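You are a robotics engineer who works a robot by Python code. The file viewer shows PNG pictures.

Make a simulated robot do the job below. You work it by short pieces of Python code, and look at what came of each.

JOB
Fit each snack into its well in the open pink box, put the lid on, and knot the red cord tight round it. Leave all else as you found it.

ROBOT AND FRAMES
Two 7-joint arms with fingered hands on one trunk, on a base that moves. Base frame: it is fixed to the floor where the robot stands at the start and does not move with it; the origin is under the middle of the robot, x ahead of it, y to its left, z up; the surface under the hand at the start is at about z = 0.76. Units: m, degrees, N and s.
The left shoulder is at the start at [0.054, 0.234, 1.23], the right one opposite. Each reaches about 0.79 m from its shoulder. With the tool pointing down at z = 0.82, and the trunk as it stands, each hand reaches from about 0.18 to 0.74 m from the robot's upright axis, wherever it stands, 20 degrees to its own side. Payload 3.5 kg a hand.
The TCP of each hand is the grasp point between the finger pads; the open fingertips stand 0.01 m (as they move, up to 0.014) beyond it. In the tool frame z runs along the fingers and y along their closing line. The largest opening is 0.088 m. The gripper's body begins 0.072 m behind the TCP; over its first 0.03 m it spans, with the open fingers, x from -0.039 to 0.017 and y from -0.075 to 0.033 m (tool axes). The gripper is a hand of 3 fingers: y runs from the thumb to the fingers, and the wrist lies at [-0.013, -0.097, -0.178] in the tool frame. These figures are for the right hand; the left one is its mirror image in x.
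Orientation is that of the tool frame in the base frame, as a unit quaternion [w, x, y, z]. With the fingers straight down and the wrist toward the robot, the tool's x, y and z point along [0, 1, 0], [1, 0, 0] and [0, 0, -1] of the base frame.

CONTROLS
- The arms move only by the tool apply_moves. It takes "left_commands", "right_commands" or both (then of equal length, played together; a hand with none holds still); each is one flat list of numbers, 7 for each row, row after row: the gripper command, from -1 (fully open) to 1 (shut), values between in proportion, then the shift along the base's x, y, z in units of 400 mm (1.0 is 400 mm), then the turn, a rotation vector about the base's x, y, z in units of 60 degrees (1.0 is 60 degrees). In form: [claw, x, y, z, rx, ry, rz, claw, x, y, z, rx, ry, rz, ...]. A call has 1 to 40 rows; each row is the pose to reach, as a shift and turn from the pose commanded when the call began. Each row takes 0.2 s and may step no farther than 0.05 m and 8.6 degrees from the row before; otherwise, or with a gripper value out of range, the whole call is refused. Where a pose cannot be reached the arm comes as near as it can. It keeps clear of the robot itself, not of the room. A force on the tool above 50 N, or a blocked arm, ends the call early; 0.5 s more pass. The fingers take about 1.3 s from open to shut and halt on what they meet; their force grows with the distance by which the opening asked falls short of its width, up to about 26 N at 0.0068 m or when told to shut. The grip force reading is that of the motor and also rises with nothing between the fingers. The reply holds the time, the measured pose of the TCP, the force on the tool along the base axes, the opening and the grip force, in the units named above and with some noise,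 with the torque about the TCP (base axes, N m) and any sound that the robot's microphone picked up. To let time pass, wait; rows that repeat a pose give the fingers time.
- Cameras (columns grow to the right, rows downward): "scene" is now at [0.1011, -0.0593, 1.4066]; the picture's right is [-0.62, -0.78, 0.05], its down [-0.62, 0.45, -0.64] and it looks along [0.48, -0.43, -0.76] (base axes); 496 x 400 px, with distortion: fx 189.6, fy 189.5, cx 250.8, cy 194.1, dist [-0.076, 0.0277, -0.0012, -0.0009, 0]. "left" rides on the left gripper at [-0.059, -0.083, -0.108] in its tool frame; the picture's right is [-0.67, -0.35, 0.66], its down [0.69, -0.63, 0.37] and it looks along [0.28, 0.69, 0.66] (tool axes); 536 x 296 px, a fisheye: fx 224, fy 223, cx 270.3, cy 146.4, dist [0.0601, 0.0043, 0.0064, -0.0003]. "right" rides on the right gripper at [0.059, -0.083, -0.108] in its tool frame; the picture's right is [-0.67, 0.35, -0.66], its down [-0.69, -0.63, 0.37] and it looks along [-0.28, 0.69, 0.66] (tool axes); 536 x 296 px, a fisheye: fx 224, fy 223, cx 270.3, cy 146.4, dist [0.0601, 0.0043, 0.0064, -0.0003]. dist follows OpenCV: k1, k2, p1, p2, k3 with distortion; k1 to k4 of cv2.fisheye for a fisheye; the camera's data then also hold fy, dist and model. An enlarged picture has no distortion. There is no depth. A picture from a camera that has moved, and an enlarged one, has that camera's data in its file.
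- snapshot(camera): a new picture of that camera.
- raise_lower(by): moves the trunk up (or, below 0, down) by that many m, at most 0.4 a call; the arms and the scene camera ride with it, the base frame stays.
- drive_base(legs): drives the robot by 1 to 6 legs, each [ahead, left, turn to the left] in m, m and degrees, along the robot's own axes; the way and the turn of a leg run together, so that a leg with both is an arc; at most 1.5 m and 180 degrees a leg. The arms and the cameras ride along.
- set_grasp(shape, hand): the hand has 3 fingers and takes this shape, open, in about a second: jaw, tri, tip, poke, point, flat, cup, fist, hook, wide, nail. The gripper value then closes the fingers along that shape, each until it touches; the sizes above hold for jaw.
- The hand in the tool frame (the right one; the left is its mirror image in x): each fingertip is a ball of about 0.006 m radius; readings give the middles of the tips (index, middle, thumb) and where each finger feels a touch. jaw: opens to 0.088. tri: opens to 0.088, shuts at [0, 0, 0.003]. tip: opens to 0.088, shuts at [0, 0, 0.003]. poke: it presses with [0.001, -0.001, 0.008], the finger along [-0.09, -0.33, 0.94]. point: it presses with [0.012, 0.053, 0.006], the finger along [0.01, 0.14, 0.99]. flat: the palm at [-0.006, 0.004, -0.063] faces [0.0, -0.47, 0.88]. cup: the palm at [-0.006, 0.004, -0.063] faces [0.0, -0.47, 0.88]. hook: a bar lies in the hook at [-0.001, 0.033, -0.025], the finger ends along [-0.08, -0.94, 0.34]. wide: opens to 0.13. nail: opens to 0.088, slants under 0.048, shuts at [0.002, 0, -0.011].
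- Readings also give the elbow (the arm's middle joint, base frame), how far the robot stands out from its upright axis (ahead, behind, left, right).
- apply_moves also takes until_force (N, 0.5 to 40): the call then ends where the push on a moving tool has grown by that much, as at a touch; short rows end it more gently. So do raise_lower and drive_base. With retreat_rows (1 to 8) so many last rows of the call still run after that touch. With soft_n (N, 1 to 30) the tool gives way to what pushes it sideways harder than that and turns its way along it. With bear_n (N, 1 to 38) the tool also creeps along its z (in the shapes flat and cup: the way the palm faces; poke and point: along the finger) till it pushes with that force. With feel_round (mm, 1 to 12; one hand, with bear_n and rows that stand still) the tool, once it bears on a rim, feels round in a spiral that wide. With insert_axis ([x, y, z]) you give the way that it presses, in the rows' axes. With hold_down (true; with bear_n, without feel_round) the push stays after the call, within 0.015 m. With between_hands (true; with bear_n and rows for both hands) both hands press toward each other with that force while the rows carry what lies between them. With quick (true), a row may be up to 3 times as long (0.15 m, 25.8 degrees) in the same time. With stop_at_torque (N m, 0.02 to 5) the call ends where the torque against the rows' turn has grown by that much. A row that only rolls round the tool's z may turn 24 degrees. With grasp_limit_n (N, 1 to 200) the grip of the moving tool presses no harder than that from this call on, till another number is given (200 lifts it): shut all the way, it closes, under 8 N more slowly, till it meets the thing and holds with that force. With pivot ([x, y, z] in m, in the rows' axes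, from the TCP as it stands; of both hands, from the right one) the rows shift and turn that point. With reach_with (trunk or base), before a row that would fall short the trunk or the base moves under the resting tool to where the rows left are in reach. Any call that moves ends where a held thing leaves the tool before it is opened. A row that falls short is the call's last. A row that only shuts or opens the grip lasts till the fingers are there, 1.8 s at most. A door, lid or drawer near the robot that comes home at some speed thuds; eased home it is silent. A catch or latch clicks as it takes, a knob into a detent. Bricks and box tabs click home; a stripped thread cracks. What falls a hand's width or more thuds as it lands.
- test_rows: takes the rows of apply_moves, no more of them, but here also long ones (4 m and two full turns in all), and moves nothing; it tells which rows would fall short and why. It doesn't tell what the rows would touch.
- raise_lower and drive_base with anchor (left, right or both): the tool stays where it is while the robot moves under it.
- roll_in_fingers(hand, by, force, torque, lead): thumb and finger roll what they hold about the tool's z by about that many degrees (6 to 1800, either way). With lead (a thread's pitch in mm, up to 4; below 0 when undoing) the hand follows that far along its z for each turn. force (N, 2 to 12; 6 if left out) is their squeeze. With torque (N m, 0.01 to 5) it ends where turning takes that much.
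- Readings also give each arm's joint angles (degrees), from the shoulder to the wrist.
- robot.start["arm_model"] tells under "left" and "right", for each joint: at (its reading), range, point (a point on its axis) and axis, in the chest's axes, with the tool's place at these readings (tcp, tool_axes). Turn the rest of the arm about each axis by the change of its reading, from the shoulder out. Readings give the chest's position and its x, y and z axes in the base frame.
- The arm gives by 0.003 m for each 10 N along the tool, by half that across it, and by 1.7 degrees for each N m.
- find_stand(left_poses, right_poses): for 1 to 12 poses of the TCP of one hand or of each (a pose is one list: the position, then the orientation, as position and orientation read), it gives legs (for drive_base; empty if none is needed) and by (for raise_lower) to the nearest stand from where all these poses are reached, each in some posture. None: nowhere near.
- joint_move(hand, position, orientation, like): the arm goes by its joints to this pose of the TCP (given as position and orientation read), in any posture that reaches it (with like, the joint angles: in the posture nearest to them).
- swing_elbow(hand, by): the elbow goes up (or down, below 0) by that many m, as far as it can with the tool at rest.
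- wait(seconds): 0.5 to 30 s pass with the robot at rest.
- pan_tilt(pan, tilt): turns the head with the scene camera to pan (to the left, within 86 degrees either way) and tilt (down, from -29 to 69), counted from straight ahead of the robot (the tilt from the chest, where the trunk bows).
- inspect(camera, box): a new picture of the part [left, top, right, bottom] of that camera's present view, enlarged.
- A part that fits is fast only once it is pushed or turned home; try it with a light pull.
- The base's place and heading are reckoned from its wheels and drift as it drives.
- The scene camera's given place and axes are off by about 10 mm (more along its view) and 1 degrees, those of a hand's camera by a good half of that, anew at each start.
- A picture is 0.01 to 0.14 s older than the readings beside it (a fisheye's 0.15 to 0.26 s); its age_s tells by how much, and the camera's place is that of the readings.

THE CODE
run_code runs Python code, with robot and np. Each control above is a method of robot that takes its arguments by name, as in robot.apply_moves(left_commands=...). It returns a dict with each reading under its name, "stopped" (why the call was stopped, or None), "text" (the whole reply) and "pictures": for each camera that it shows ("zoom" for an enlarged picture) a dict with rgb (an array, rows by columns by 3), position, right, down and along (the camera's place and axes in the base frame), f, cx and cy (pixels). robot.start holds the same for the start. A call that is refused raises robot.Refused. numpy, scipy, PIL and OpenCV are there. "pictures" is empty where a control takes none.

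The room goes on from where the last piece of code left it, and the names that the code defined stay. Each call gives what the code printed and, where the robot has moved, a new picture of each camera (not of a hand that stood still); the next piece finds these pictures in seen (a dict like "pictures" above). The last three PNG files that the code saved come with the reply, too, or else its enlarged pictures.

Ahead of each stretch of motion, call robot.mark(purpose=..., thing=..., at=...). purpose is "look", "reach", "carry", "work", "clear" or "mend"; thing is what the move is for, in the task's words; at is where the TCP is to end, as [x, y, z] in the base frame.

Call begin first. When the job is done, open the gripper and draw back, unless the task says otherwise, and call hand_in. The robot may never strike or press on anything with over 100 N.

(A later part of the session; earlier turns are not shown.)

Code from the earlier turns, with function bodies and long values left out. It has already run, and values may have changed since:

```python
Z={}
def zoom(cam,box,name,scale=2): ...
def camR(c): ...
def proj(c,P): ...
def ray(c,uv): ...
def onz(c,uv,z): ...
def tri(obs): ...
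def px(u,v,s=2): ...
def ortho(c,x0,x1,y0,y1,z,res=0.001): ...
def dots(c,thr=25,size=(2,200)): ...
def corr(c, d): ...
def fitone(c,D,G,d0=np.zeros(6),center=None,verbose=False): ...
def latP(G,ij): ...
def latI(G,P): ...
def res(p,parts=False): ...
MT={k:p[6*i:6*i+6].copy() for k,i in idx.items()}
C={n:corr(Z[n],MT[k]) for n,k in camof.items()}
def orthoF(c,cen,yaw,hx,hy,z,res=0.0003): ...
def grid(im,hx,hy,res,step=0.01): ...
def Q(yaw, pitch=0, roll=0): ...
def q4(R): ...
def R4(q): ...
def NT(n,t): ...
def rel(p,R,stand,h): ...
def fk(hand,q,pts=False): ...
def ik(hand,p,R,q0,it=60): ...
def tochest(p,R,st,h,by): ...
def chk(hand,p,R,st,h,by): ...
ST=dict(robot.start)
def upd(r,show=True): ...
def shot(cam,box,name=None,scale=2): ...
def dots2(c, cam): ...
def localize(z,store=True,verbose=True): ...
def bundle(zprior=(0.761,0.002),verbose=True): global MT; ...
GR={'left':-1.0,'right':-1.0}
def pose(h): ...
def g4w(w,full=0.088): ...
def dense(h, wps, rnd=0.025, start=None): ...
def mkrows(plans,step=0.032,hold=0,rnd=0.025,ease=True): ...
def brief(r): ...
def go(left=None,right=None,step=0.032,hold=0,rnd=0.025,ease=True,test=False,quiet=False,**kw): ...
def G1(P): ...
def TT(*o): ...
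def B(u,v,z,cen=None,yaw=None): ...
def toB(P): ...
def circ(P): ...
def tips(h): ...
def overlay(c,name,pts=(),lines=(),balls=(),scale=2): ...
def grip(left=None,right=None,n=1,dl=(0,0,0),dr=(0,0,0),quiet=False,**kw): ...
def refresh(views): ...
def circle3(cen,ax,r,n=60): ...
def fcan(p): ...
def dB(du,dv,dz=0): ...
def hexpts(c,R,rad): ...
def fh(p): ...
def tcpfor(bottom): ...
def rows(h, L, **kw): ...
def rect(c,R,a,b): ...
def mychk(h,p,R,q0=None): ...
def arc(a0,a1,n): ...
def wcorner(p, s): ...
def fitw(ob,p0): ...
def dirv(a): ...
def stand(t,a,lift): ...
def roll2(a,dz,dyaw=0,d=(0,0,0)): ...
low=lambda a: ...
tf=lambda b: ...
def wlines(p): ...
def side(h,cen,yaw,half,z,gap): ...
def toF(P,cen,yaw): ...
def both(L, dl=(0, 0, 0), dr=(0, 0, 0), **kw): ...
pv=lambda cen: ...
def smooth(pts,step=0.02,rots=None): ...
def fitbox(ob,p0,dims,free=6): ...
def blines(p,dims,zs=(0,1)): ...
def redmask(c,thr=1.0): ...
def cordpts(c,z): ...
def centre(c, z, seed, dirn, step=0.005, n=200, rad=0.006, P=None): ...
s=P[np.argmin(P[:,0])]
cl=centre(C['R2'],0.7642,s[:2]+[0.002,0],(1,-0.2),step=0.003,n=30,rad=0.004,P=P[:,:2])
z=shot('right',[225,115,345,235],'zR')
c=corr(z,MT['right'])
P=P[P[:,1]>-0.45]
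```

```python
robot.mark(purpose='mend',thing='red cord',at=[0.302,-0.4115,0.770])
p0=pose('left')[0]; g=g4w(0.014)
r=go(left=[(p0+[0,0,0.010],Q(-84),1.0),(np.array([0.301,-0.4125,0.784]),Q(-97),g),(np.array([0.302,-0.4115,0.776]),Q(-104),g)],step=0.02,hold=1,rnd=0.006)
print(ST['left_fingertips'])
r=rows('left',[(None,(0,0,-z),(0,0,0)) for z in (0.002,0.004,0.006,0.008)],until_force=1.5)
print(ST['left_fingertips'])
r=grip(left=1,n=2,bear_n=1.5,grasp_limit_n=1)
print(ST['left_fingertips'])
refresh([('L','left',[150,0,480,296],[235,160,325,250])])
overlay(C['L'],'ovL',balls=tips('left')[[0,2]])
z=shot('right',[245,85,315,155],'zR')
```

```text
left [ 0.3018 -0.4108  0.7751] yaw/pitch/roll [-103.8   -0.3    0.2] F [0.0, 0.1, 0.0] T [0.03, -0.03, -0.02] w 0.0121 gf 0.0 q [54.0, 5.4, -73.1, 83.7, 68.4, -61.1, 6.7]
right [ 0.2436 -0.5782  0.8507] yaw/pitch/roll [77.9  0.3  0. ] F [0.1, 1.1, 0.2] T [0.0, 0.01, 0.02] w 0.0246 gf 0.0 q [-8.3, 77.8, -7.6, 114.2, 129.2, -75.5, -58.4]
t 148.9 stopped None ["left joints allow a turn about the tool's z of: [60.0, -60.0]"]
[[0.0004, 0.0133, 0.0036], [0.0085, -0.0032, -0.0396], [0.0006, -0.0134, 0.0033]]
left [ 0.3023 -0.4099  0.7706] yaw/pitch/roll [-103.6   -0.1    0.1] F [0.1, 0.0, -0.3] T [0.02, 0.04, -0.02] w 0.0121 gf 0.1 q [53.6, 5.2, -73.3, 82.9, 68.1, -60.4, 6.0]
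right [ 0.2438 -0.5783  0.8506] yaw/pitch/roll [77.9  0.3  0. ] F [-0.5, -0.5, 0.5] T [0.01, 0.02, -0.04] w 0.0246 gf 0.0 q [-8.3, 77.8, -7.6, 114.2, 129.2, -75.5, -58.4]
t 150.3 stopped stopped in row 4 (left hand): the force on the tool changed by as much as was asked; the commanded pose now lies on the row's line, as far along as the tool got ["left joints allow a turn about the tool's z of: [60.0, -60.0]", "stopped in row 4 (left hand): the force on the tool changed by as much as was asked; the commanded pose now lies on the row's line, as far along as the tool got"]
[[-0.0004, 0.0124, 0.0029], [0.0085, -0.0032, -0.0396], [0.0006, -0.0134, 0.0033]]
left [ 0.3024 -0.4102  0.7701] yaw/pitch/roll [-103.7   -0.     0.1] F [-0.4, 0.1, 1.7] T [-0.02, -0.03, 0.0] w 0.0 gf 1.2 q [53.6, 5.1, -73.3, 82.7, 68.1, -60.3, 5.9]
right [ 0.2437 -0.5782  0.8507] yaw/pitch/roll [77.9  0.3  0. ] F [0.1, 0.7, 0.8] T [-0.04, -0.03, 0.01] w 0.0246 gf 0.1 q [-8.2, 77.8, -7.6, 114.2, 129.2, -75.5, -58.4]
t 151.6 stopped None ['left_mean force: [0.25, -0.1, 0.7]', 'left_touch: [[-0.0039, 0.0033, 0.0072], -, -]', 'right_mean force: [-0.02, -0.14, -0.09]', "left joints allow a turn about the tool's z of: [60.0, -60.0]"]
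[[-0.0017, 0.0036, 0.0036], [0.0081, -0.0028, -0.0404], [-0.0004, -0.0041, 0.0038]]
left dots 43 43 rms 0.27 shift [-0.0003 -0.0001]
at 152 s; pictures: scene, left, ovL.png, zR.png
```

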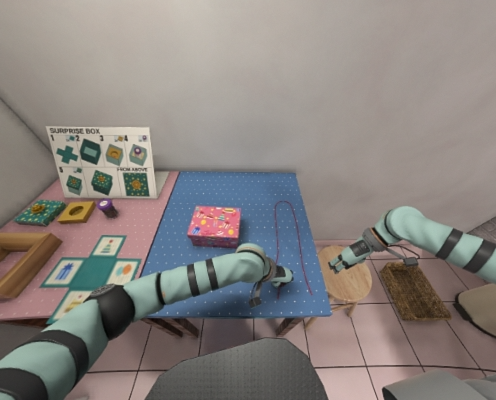

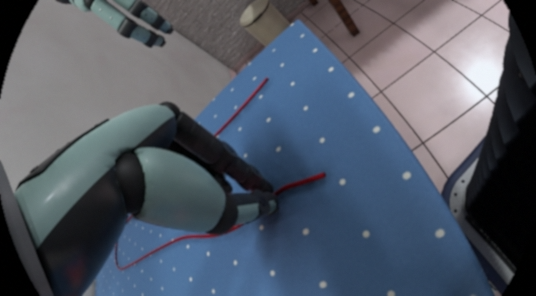

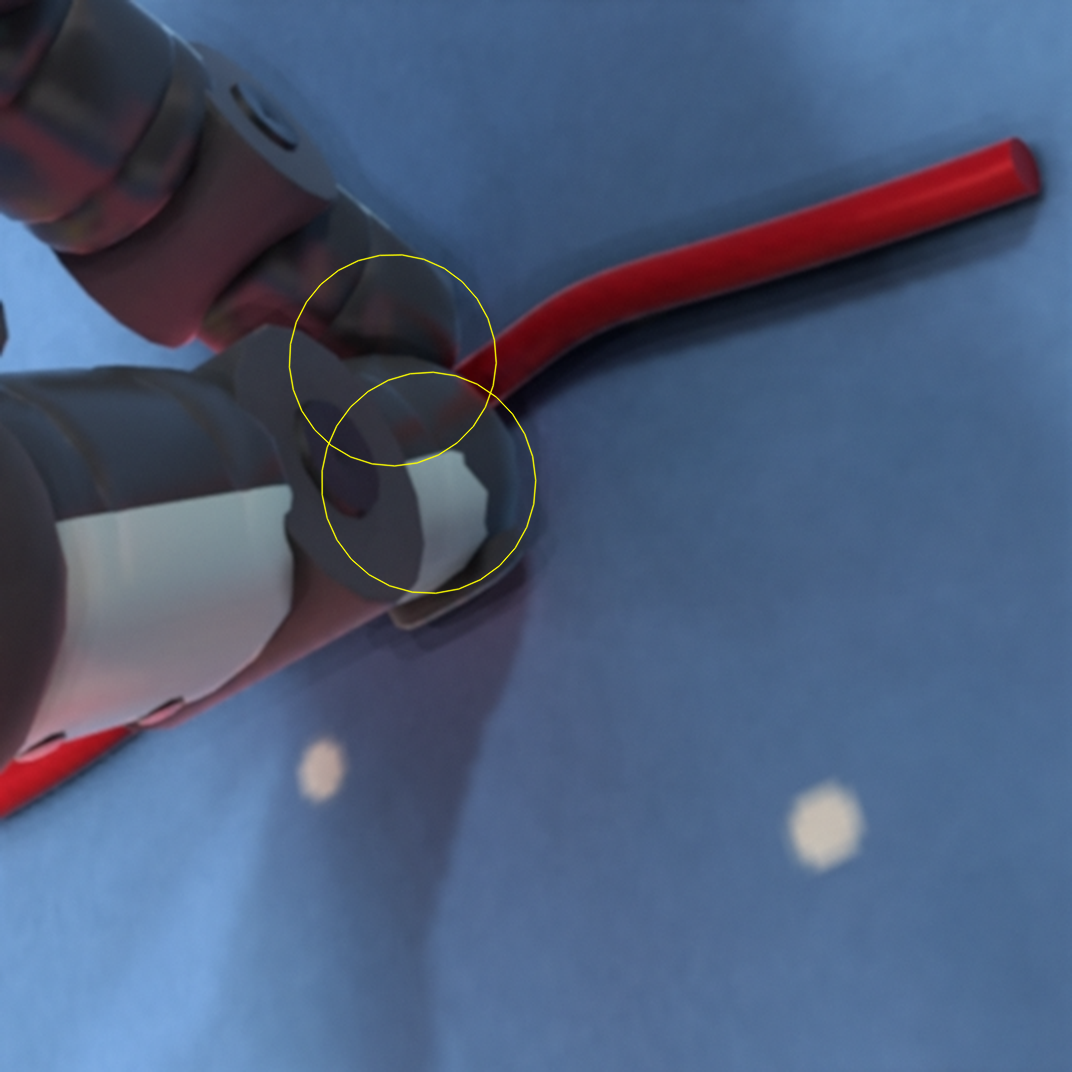

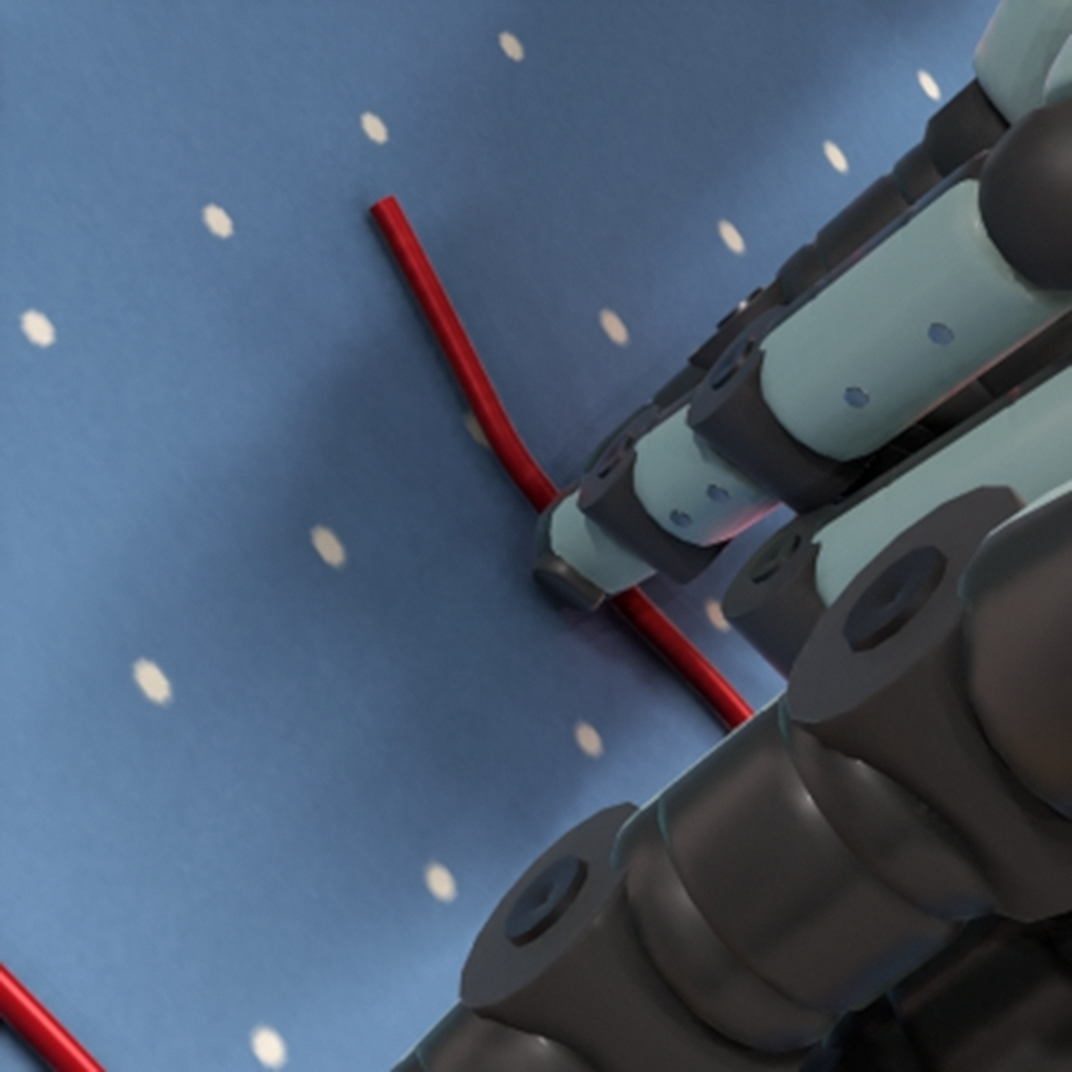

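```python
z0=dict(Z['zR']); c0=dict(C['L'])
r=rows('left',[(1,(0,0,z),(0,0,0)) for z in (0.002,0.005,0.010)])
print(ST['left_fingertips'])
refresh([('L','left',[150,0,480,296],[235,160,325,250])])
overlay(C['L'],'ovL',balls=tips('left')[[0,2]])
z=shot('right',[245,85,315,155],'zR')
```

```text
left [ 0.3026 -0.4095  0.7792] yaw/pitch/roll [-103.7   -0.     0.1] F [-0.2, -0.5, -0.7] T [-0.01, -0.04, 0.01] w 0.0 gf 0.9 q [54.3, 5.8, -72.9, 84.4, 68.7, -61.6, 7.3]
right [ 0.2436 -0.5783  0.8507] yaw/pitch/roll [77.9  0.3  0. ] F [-0.8, 0.2, 0.0] T [-0.02, 0.0, -0.01] w 0.0246 gf 0.0 q [-8.3, 77.8, -7.6, 114.2, 129.2, -75.5, -58.4]
t 152.5 stopped None ["left joints allow a turn about the tool's z of: [70.0, -60.0]"]
[[-0.0013, 0.0046, 0.0031], [0.0081, -0.0028, -0.0404], [-0.0004, -0.0041, 0.0038]]
left dots 46 46 rms 0.27 shift [-0.0015  0.002 ]
at 153 s; pictures: scene, left, ovL.png, zR.png
```

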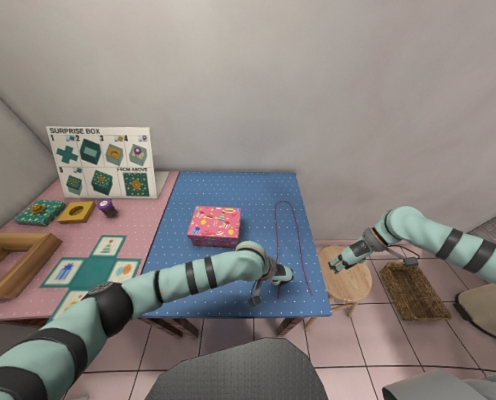

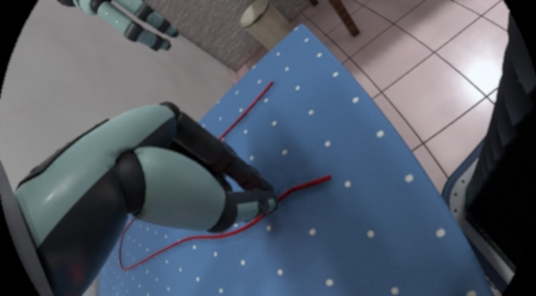

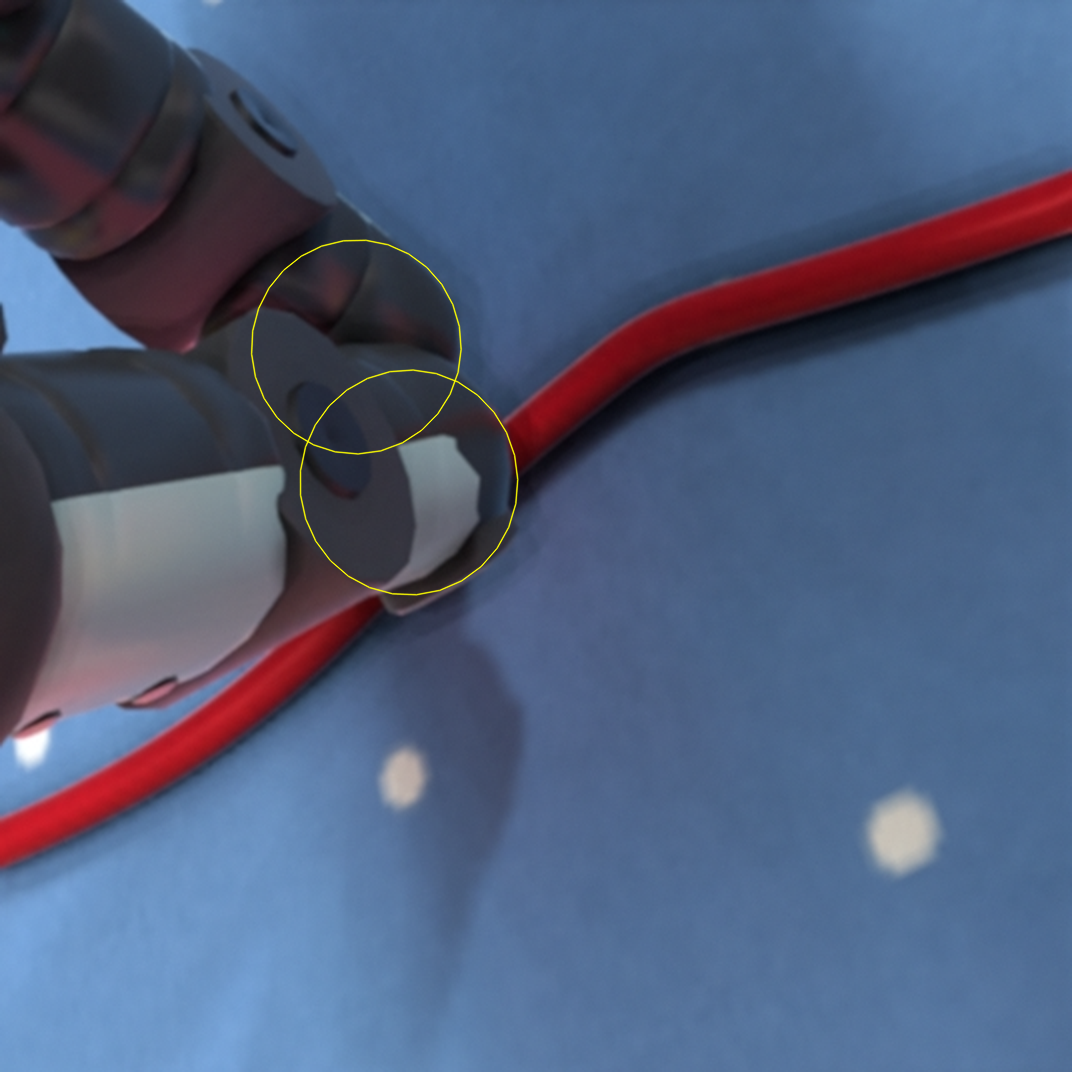

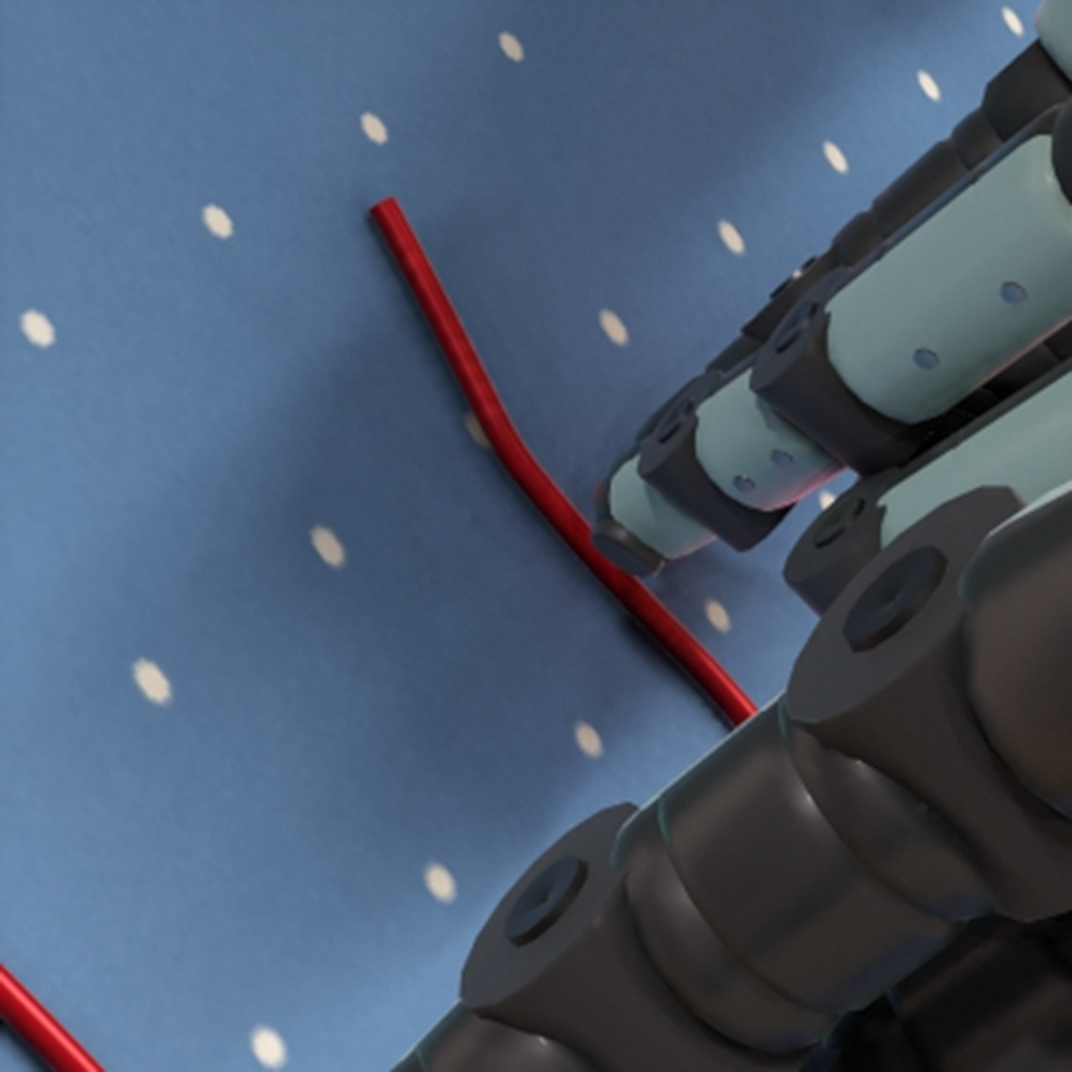

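```python
r=rows('left',[(1,(0,0,z),(0,0,0)) for z in (0.004,0.008)])
r=upd(robot.set_grasp(shape='nail',hand='left'),False); GR['left']=-1; print(ST['left_fingertips'])
g=g4w(0.013)
r=rows('left',[(g,(0,-0.001*k/5,-0.008*k/5),(0,0,0)) for k in range(1,6)])
print(ST['left_fingertips']); print(tips('left'))
refresh([('L','left',[150,0,480,296],[205,140,315,250])])
overlay(C['L'],'ovL',balls=tips('left')[[0,2]])
z=shot('right',[255,75,325,145],'zR')
```

```text
left [ 0.3015 -0.41    0.7875] yaw/pitch/roll [-103.7   -0.     0.1] F [0.3, 0.3, 0.0] T [0.0, 0.0, 0.03] w 0.0 gf 0.5 q [54.9, 5.9, -72.6, 85.6, 69.1, -62.7, 8.6]
right [ 0.2437 -0.5782  0.8507] yaw/pitch/roll [77.9  0.3  0. ] F [-0.1, 0.0, -0.5] T [-0.01, -0.01, -0.03] w 0.0246 gf 0.1 q [-8.3, 77.8, -7.6, 114.2, 129.2, -75.5, -58.4]
t 153.4 stopped None ["left joints allow a turn about the tool's z of: [70.0, -60.0]"]
[[-0.0003, 0.0431, 0.0025], [0.0084, -0.0029, -0.0397], [-0.0001, -0.0474, 0.0024]]
left [ 0.3026 -0.4123  0.7802] yaw/pitch/roll [-103.7   -0.     0.1] F [-0.4, 0.0, -0.9] T [0.01, 0.0, 0.01] w 0.0213 gf 1.0 q [54.5, 5.4, -72.9, 83.9, 68.8, -61.5, 7.2]
right [ 0.2436 -0.5783  0.8506] yaw/pitch/roll [77.9  0.3  0. ] F [0.7, -0.2, -0.1] T [-0.03, -0.01, 0.0] w 0.0246 gf 0.0 q [-8.3, 77.8, -7.6, 114.2, 129.2, -75.5, -58.4]
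t 155.8 stopped None ["left joints allow a turn about the tool's z of: [60.0, -60.0]"]
[[-0.0017, 0.0138, -0.0095], [0.0084, -0.0029, -0.0397], [-0.0017, -0.0154, -0.012]]
[[ 0.2977 -0.4253  0.7897]
 [ 0.3114 -0.4115  0.8199]
 [ 0.3046 -0.3969  0.7922]]
left dots 44 42 rms 0.27 shift [ 0.0009 -0.0009]
at 156 s; pictures: scene, left, ovL.png, zR.png
```

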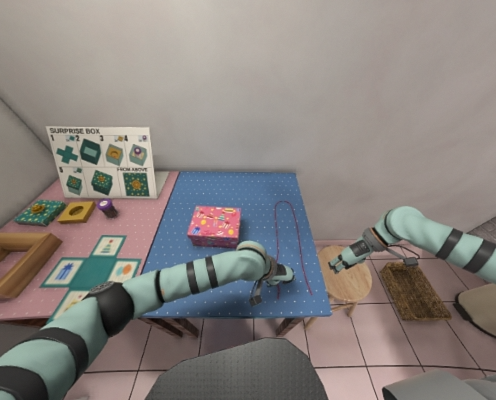

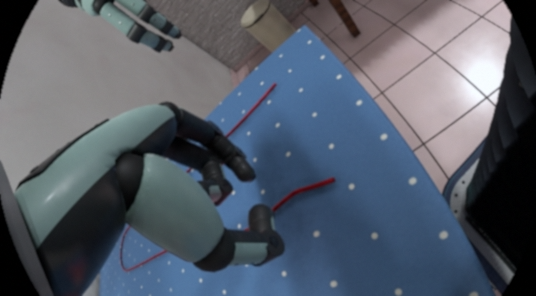

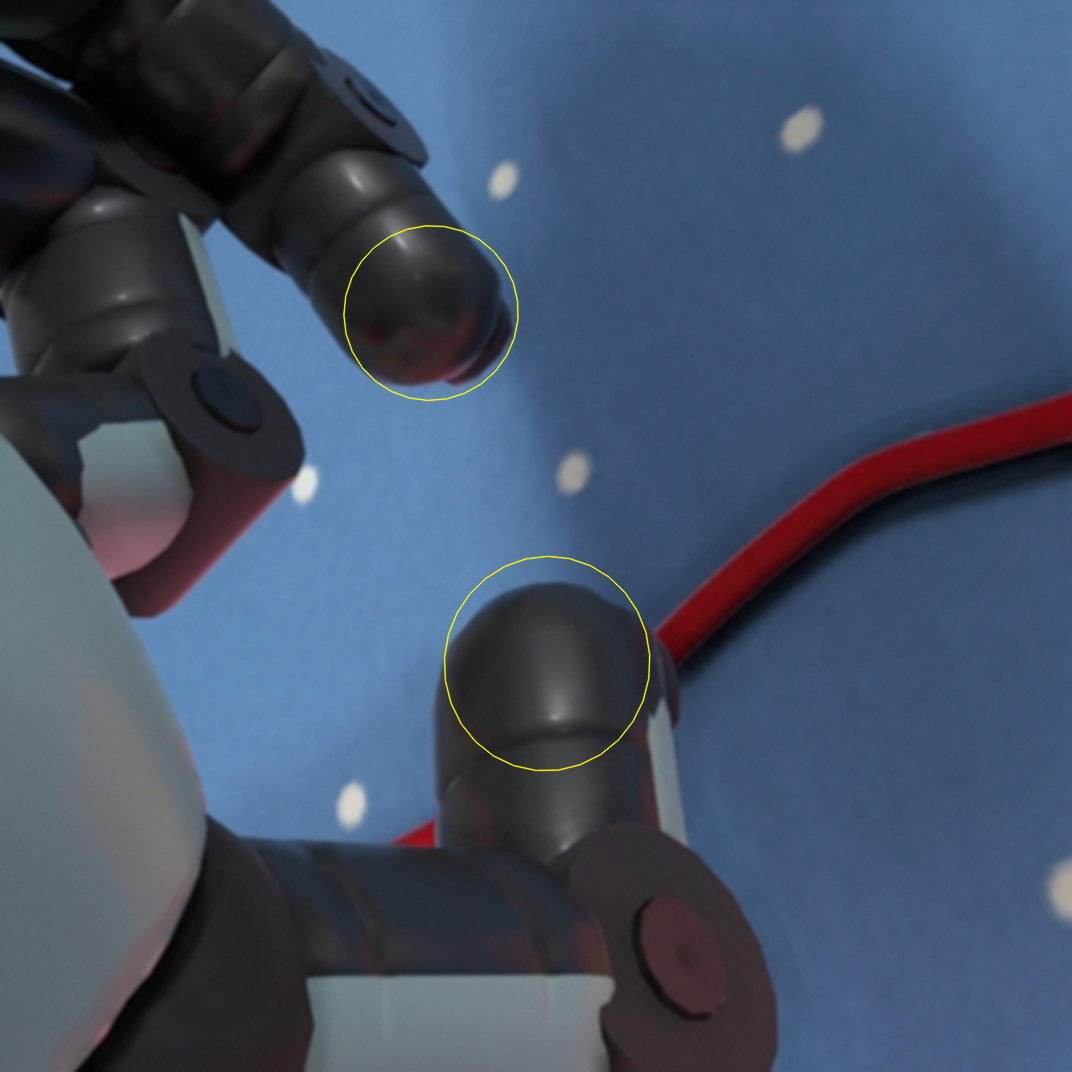

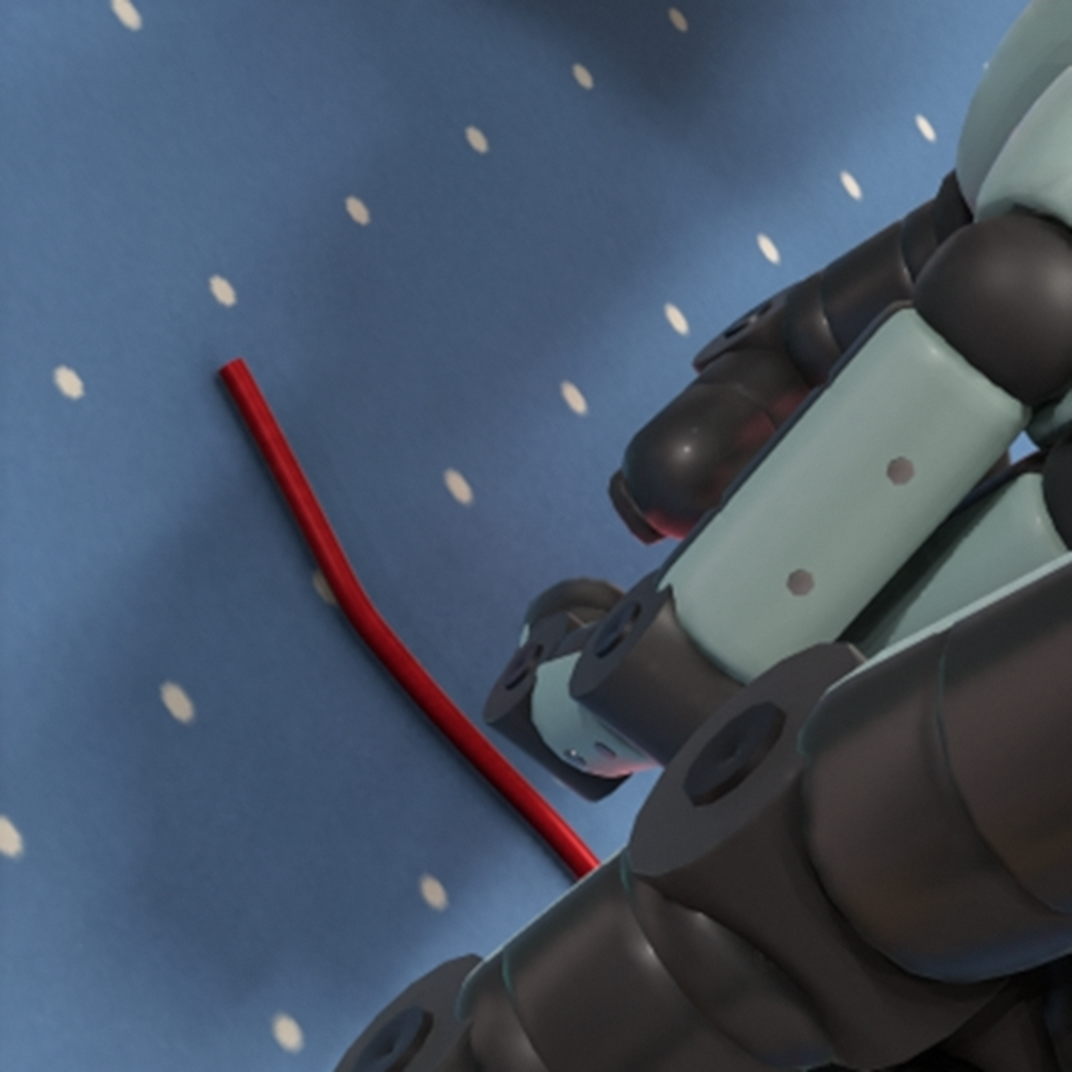

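```python
g=GR['left']
r=rows('left',[(g,(0.0005*k,0,-z),(0,0,0)) for k,z in ((1,0.006),(2,0.013),(2,0.018))],grasp_limit_n=5)
print(ST['left_fingertips'])
r=rows('left',[(g,(0,0,-z),(0,0,0)) for z in (0.002,0.004,0.006,0.008,0.010)],until_force=2.0)
print(ST['left_fingertips'])
r=grip(left=g,n=3,bear_n=3)
print(ST['left_fingertips'])
refresh([('L','left',[150,0,480,296],[215,145,315,245])])
overlay(C['L'],'ovL',balls=tips('left')[[0,2]])
z=shot('right',[245,85,315,155],'zR')
```

```text
left [ 0.3032 -0.4123  0.761 ] yaw/pitch/roll [-103.7   -0.     0.1] F [-0.2, -0.3, -0.7] T [0.02, -0.02, 0.01] w 0.0137 gf 0.0 q [53.2, 4.5, -73.6, 80.9, 68.0, -59.0, 4.4]
right [ 0.2436 -0.5783  0.8507] yaw/pitch/roll [77.9  0.3  0. ] F [0.0, -0.4, -0.4] T [-0.02, 0.0, 0.0] w 0.0246 gf 0.1 q [-8.3, 77.8, -7.6, 114.2, 129.2, -75.5, -58.4]
t 157.1 stopped None ["left joints allow a turn about the tool's z of: [60.0, -60.0]"]
[[-0.002, 0.0115, -0.0116], [0.0065, -0.0028, -0.0402], [-0.0023, -0.0129, -0.0123]]
left [ 0.3031 -0.4115  0.7551] yaw/pitch/roll [-103.6   -0.     0.1] F [0.4, -0.6, 1.9] T [0.0, 0.0, 0.02] w 0.0136 gf 0.1 q [52.7, 4.3, -73.9, 79.6, 67.7, -57.9, 3.0]
right [ 0.2437 -0.5782  0.8507] yaw/pitch/roll [77.9  0.3  0. ] F [-0.4, 0.3, -0.4] T [0.03, 0.0, 0.04] w 0.0246 gf 0.1 q [-8.2, 77.8, -7.6, 114.2, 129.2, -75.5, -58.4]
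t 158.7 stopped stopped in row 5 (left hand): the force on the tool changed by as much as was asked; the commanded pose now lies on the row's line, as far along as the tool got ['left_touch: [[-0.0064, 0.0084, -0.0054], -, -]', "left joints allow a turn about the tool's z of: [60.0, -60.0]", "stopped in row 5 (left hand): the force on the tool changed by as much as was asked; the commanded pose now lies on the row's line, as far along as the tool got"]
[[-0.002, 0.0115, -0.0116], [0.0069, -0.0028, -0.0395], [-0.0023, -0.0129, -0.0123]]
left [ 0.3028 -0.4115  0.7551] yaw/pitch/roll [-103.7   -0.1    0.1] F [0.8, -0.5, 2.5] T [-0.02, 0.02, 0.02] w 0.0138 gf 0.0 q [52.6, 4.3, -73.9, 79.6, 67.8, -57.8, 2.9]
right [ 0.2435 -0.5782  0.8507] yaw/pitch/roll [77.9  0.3  0. ] F [-0.4, 0.6, 1.0] T [0.07, 0.01, -0.01] w 0.0246 gf 0.0 q [-8.2, 77.8, -7.6, 114.2, 129.2, -75.6, -58.4]
t 159.4 stopped None ['left_mean force: [0.45, 0.37, 2.16]', 'left_touch: [[-0.0046, 0.0091, -0.0047], -, -]', 'right_mean force: [0.18, 0.46, -0.04]', "left joints allow a turn about the tool's z of: [60.0, -60.0]"]
[[-0.002, 0.0115, -0.0116], [0.0069, -0.0028, -0.0395], [-0.0011, -0.0141, -0.0124]]
left dots 33 33 rms 0.33 shift [0.     0.0003]
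at 159 s; pictures: scene, left, ovL.png, zR.png
```

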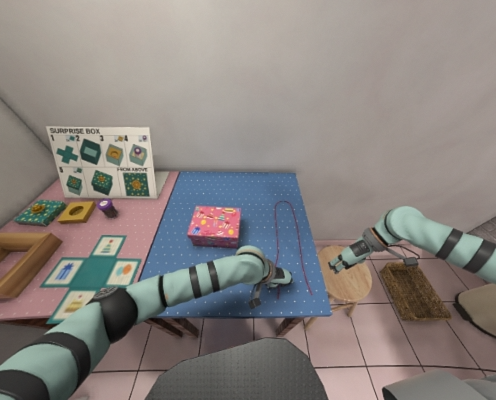

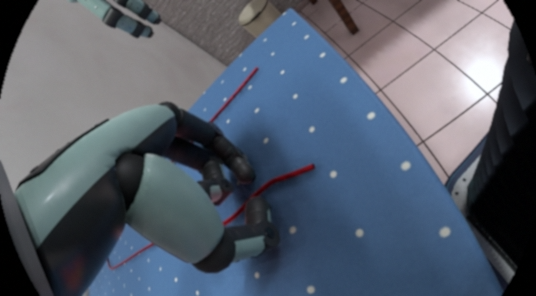

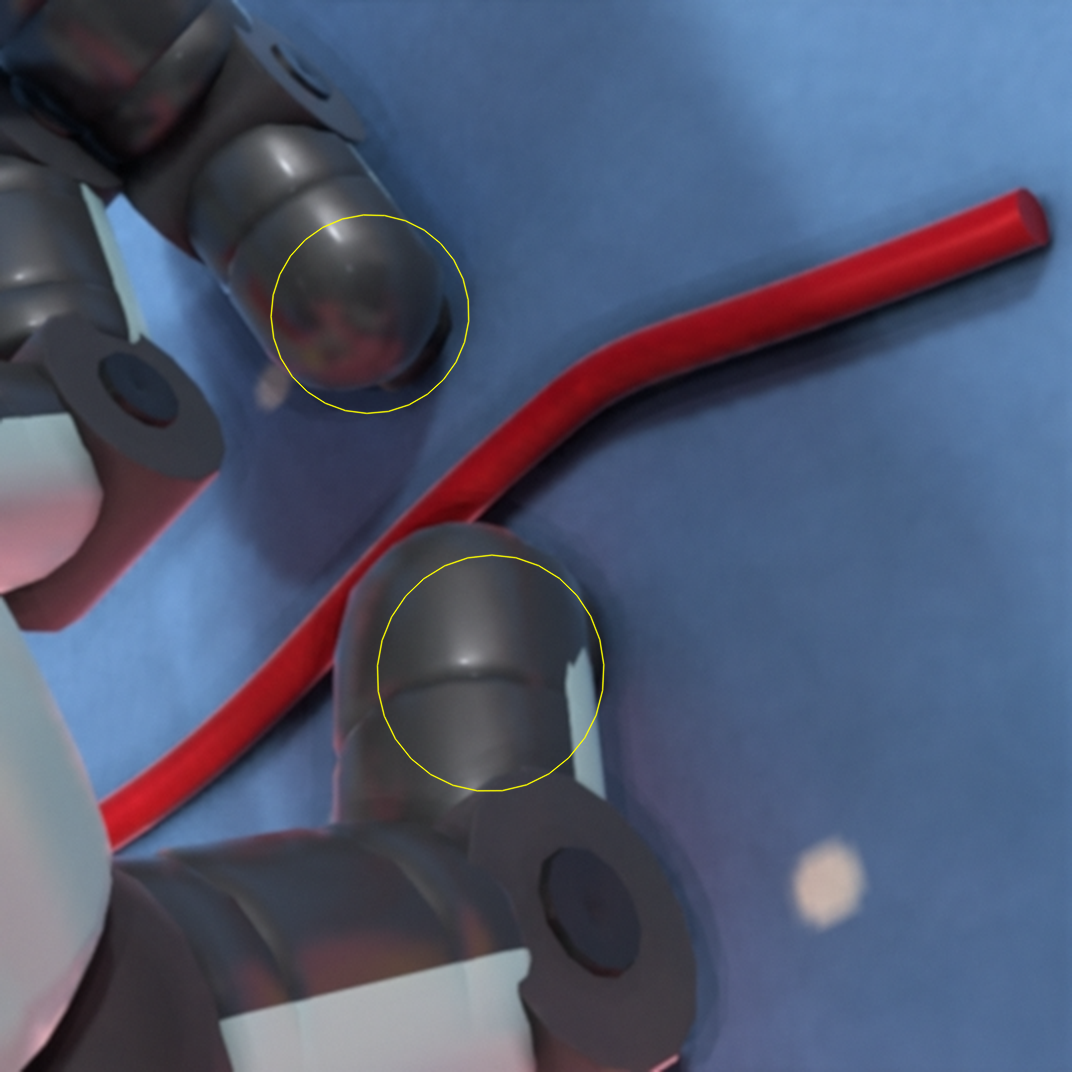

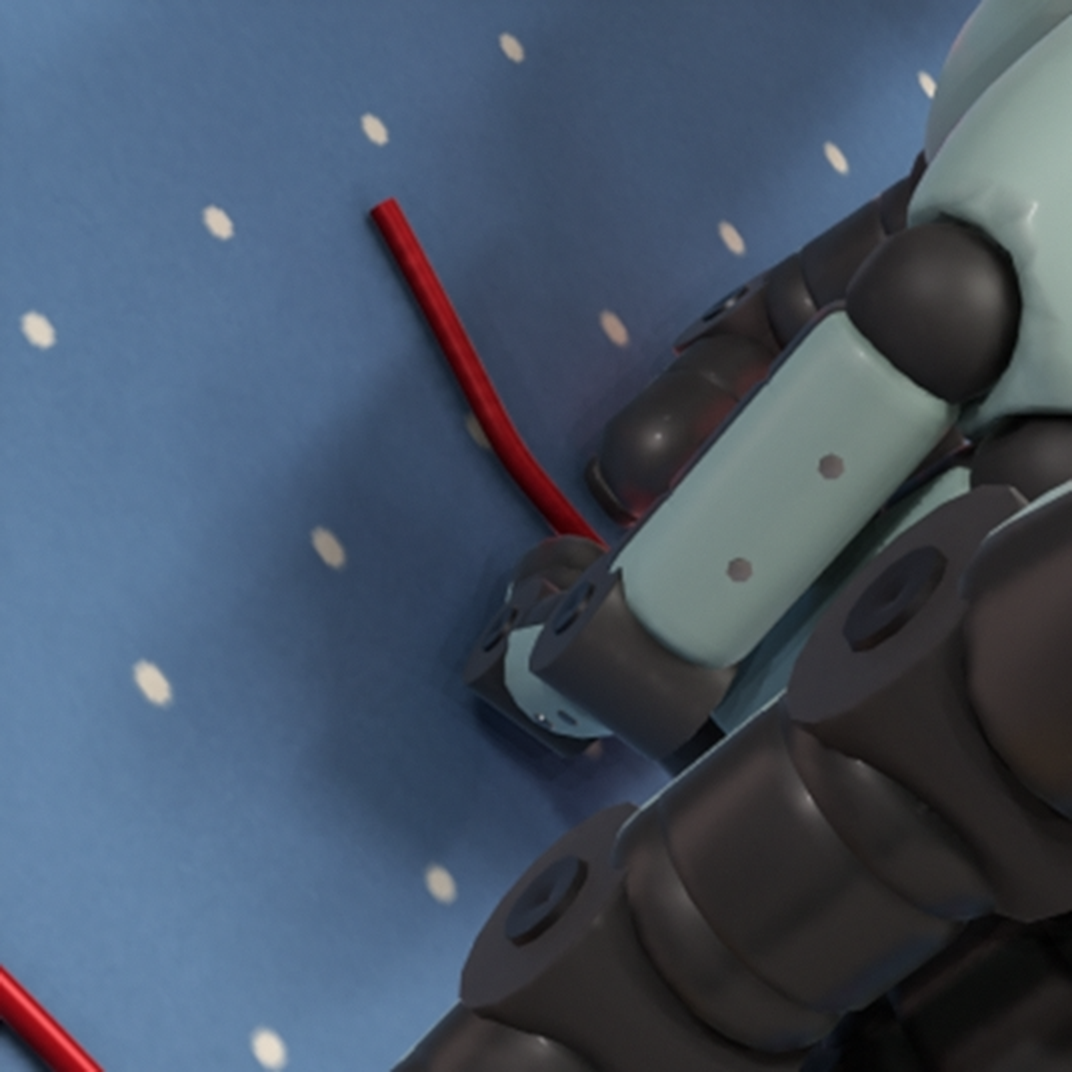

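```python
r=grip(left=GR['left'],n=3,bear_n=5)
print(ST['left_fingertips'])
r=grip(left=1,n=3,bear_n=4,grasp_limit_n=5)
print(ST['left_fingertips'])
refresh([('L','left',[150,0,480,296],[215,145,315,245])])
overlay(C['L'],'ovL',balls=tips('left')[[0,2]])
z=shot('right',[245,85,315,155],'zR')
```

```text
left [ 0.3027 -0.412   0.7551] yaw/pitch/roll [-103.6   -0.     0.1] F [0.7, 1.2, 6.2] T [-0.04, 0.05, 0.0] w 0.0135 gf 0.0 q [52.7, 4.2, -73.9, 79.4, 67.8, -57.7, 2.8]
right [ 0.2435 -0.578   0.8508] yaw/pitch/roll [77.9  0.3  0. ] F [-0.1, -0.1, -0.5] T [-0.02, 0.03, -0.01] w 0.0246 gf 0.1 q [-8.2, 77.8, -7.6, 114.1, 129.2, -75.6, -58.4]
t 160.3 stopped None ['left_mean force: [0.61, 0.72, 4.32]', 'left_touch: [[-0.005, 0.009, -0.0051], -, -]', 'right_mean force: [-0.01, 0.47, -0.22]', "left joints allow a turn about the tool's z of: [60.0, -60.0]"]
[[-0.002, 0.0115, -0.0116], [0.0072, -0.0039, -0.0395], [-0.0011, -0.0141, -0.0124]]
left [ 0.3021 -0.4122  0.7559] yaw/pitch/roll [-103.8   -0.1    0.1] F [-0.9, -0.6, 3.1] T [-0.05, 0.0, 0.03] w 0.0001 gf 5.1 q [52.7, 4.2, -73.9, 79.6, 67.8, -57.9, 3.1]
right [ 0.2435 -0.5783  0.8507] yaw/pitch/roll [77.9  0.3  0. ] F [-0.3, 0.0, 0.2] T [0.01, 0.03, 0.01] w 0.0246 gf 0.0 q [-8.2, 77.8, -7.6, 114.2, 129.2, -75.6, -58.4]
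t 162.0 stopped None ['left_mean force: [-0.36, -0.34, 4.74]', 'left_touch: [[-0.0053, 0.0052, -0.0044], -, [-0.0001, -0.0045, -0.0047]]', 'right_mean force: [0.17, -0.18, -0.28]', "left joints allow a turn about the tool's z of: [60.0, -60.0]"]
[[-0.0028, 0.0031, -0.0113], [0.0067, -0.003, -0.0421], [-0.0028, -0.0069, -0.0114]]
left dots 34 33 rms 0.34 shift [-0.0005  0.0004]
at 162 s; pictures: scene, left, ovL.png, zR.png
```

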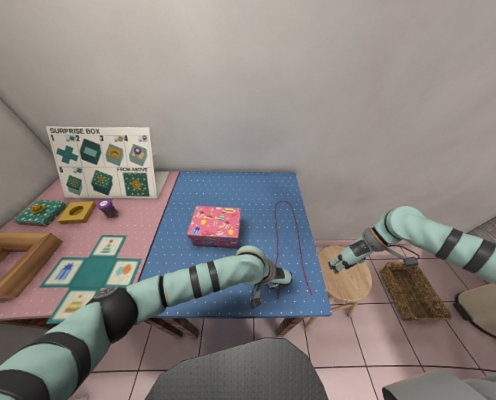

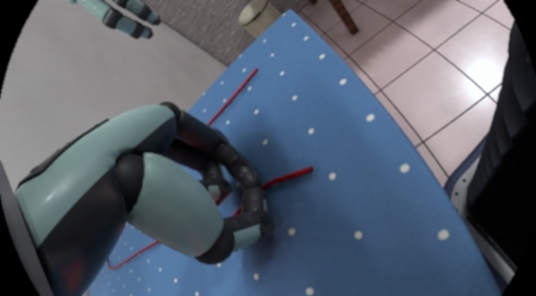

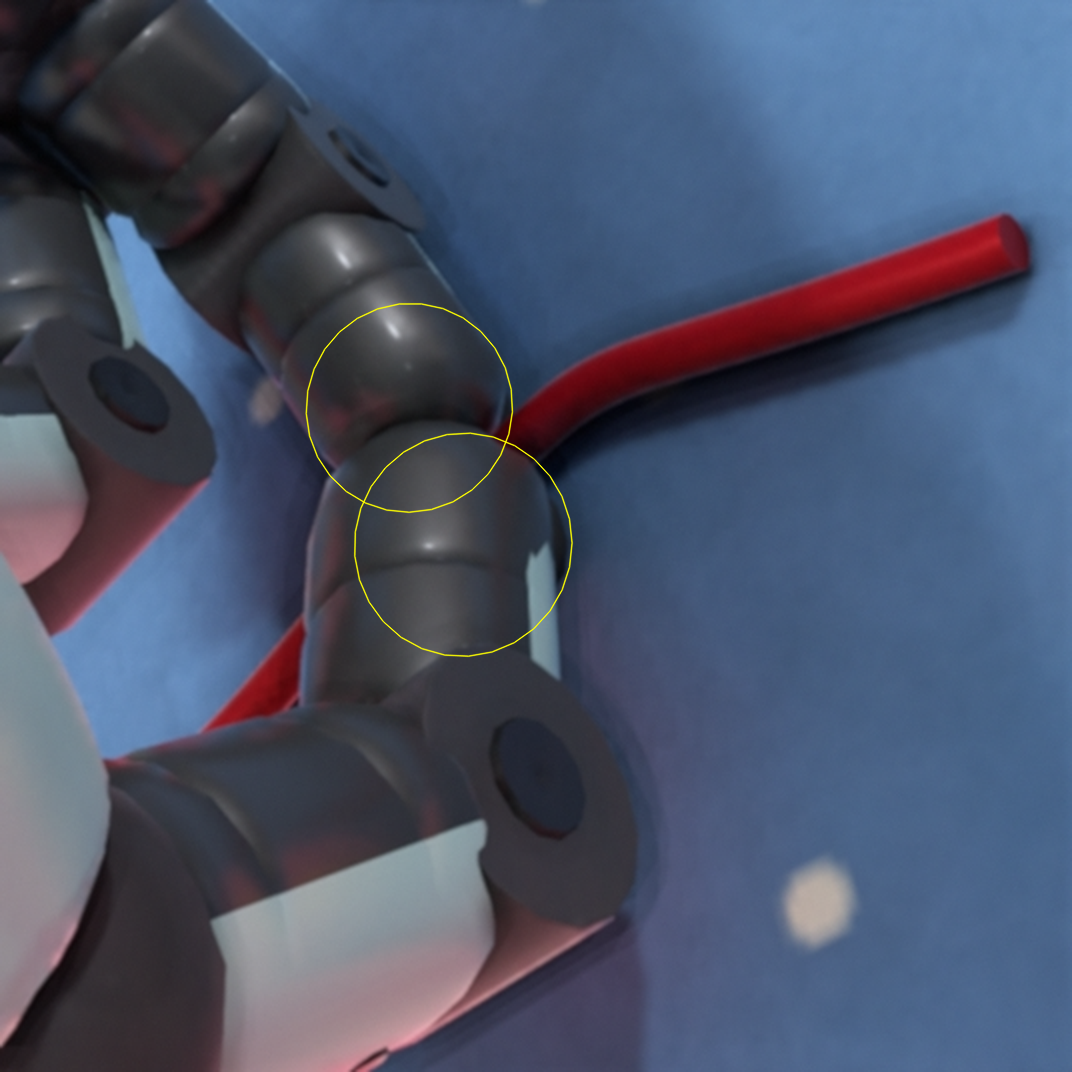

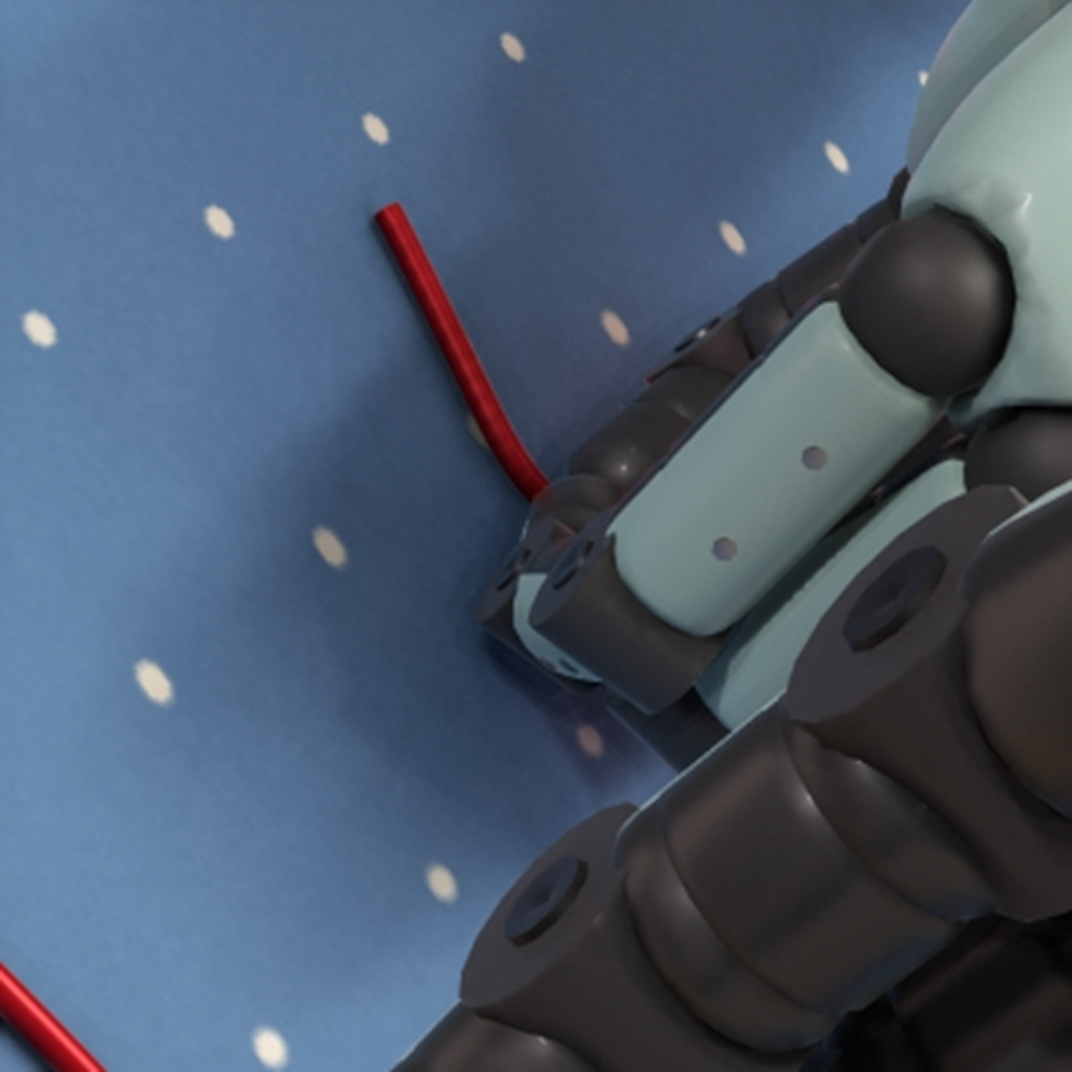

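```python
r=rows('left',[(1,(0,0,z),(0,0,0)) for z in (0.004,0.009,0.016)])
print(ST['left_fingertips'])
refresh([('L','left',[150,0,480,296],[215,145,315,245])])
overlay(C['L'],'ovL',balls=tips('left')[[0,2]])
z=shot('right',[245,85,315,155],'zR')
```

```text
left [ 0.3026 -0.4107  0.7695] yaw/pitch/roll [-103.7   -0.1    0.1] F [0.5, 0.6, 0.5] T [0.03, 0.01, 0.02] w 0.0001 gf 5.1 q [53.8, 5.0, -73.3, 82.4, 68.3, -60.2, 5.7]
right [ 0.2437 -0.5783  0.8507] yaw/pitch/roll [77.9  0.3  0. ] F [0.1, 1.0, 0.4] T [0.01, 0.03, 0.0] w 0.0246 gf 0.0 q [-8.3, 77.8, -7.6, 114.2, 129.2, -75.5, -58.4]
t 163.1 stopped None ["left joints allow a turn about the tool's z of: [60.0, -60.0]"]
[[-0.0028, 0.0024, -0.0098], [0.0071, -0.0024, -0.0489], [-0.0028, -0.0069, -0.0114]]
left dots 38 38 rms 0.3 shift [0.001  0.0003]
at 163 s; pictures: scene, left, ovL.png, zR.png
```

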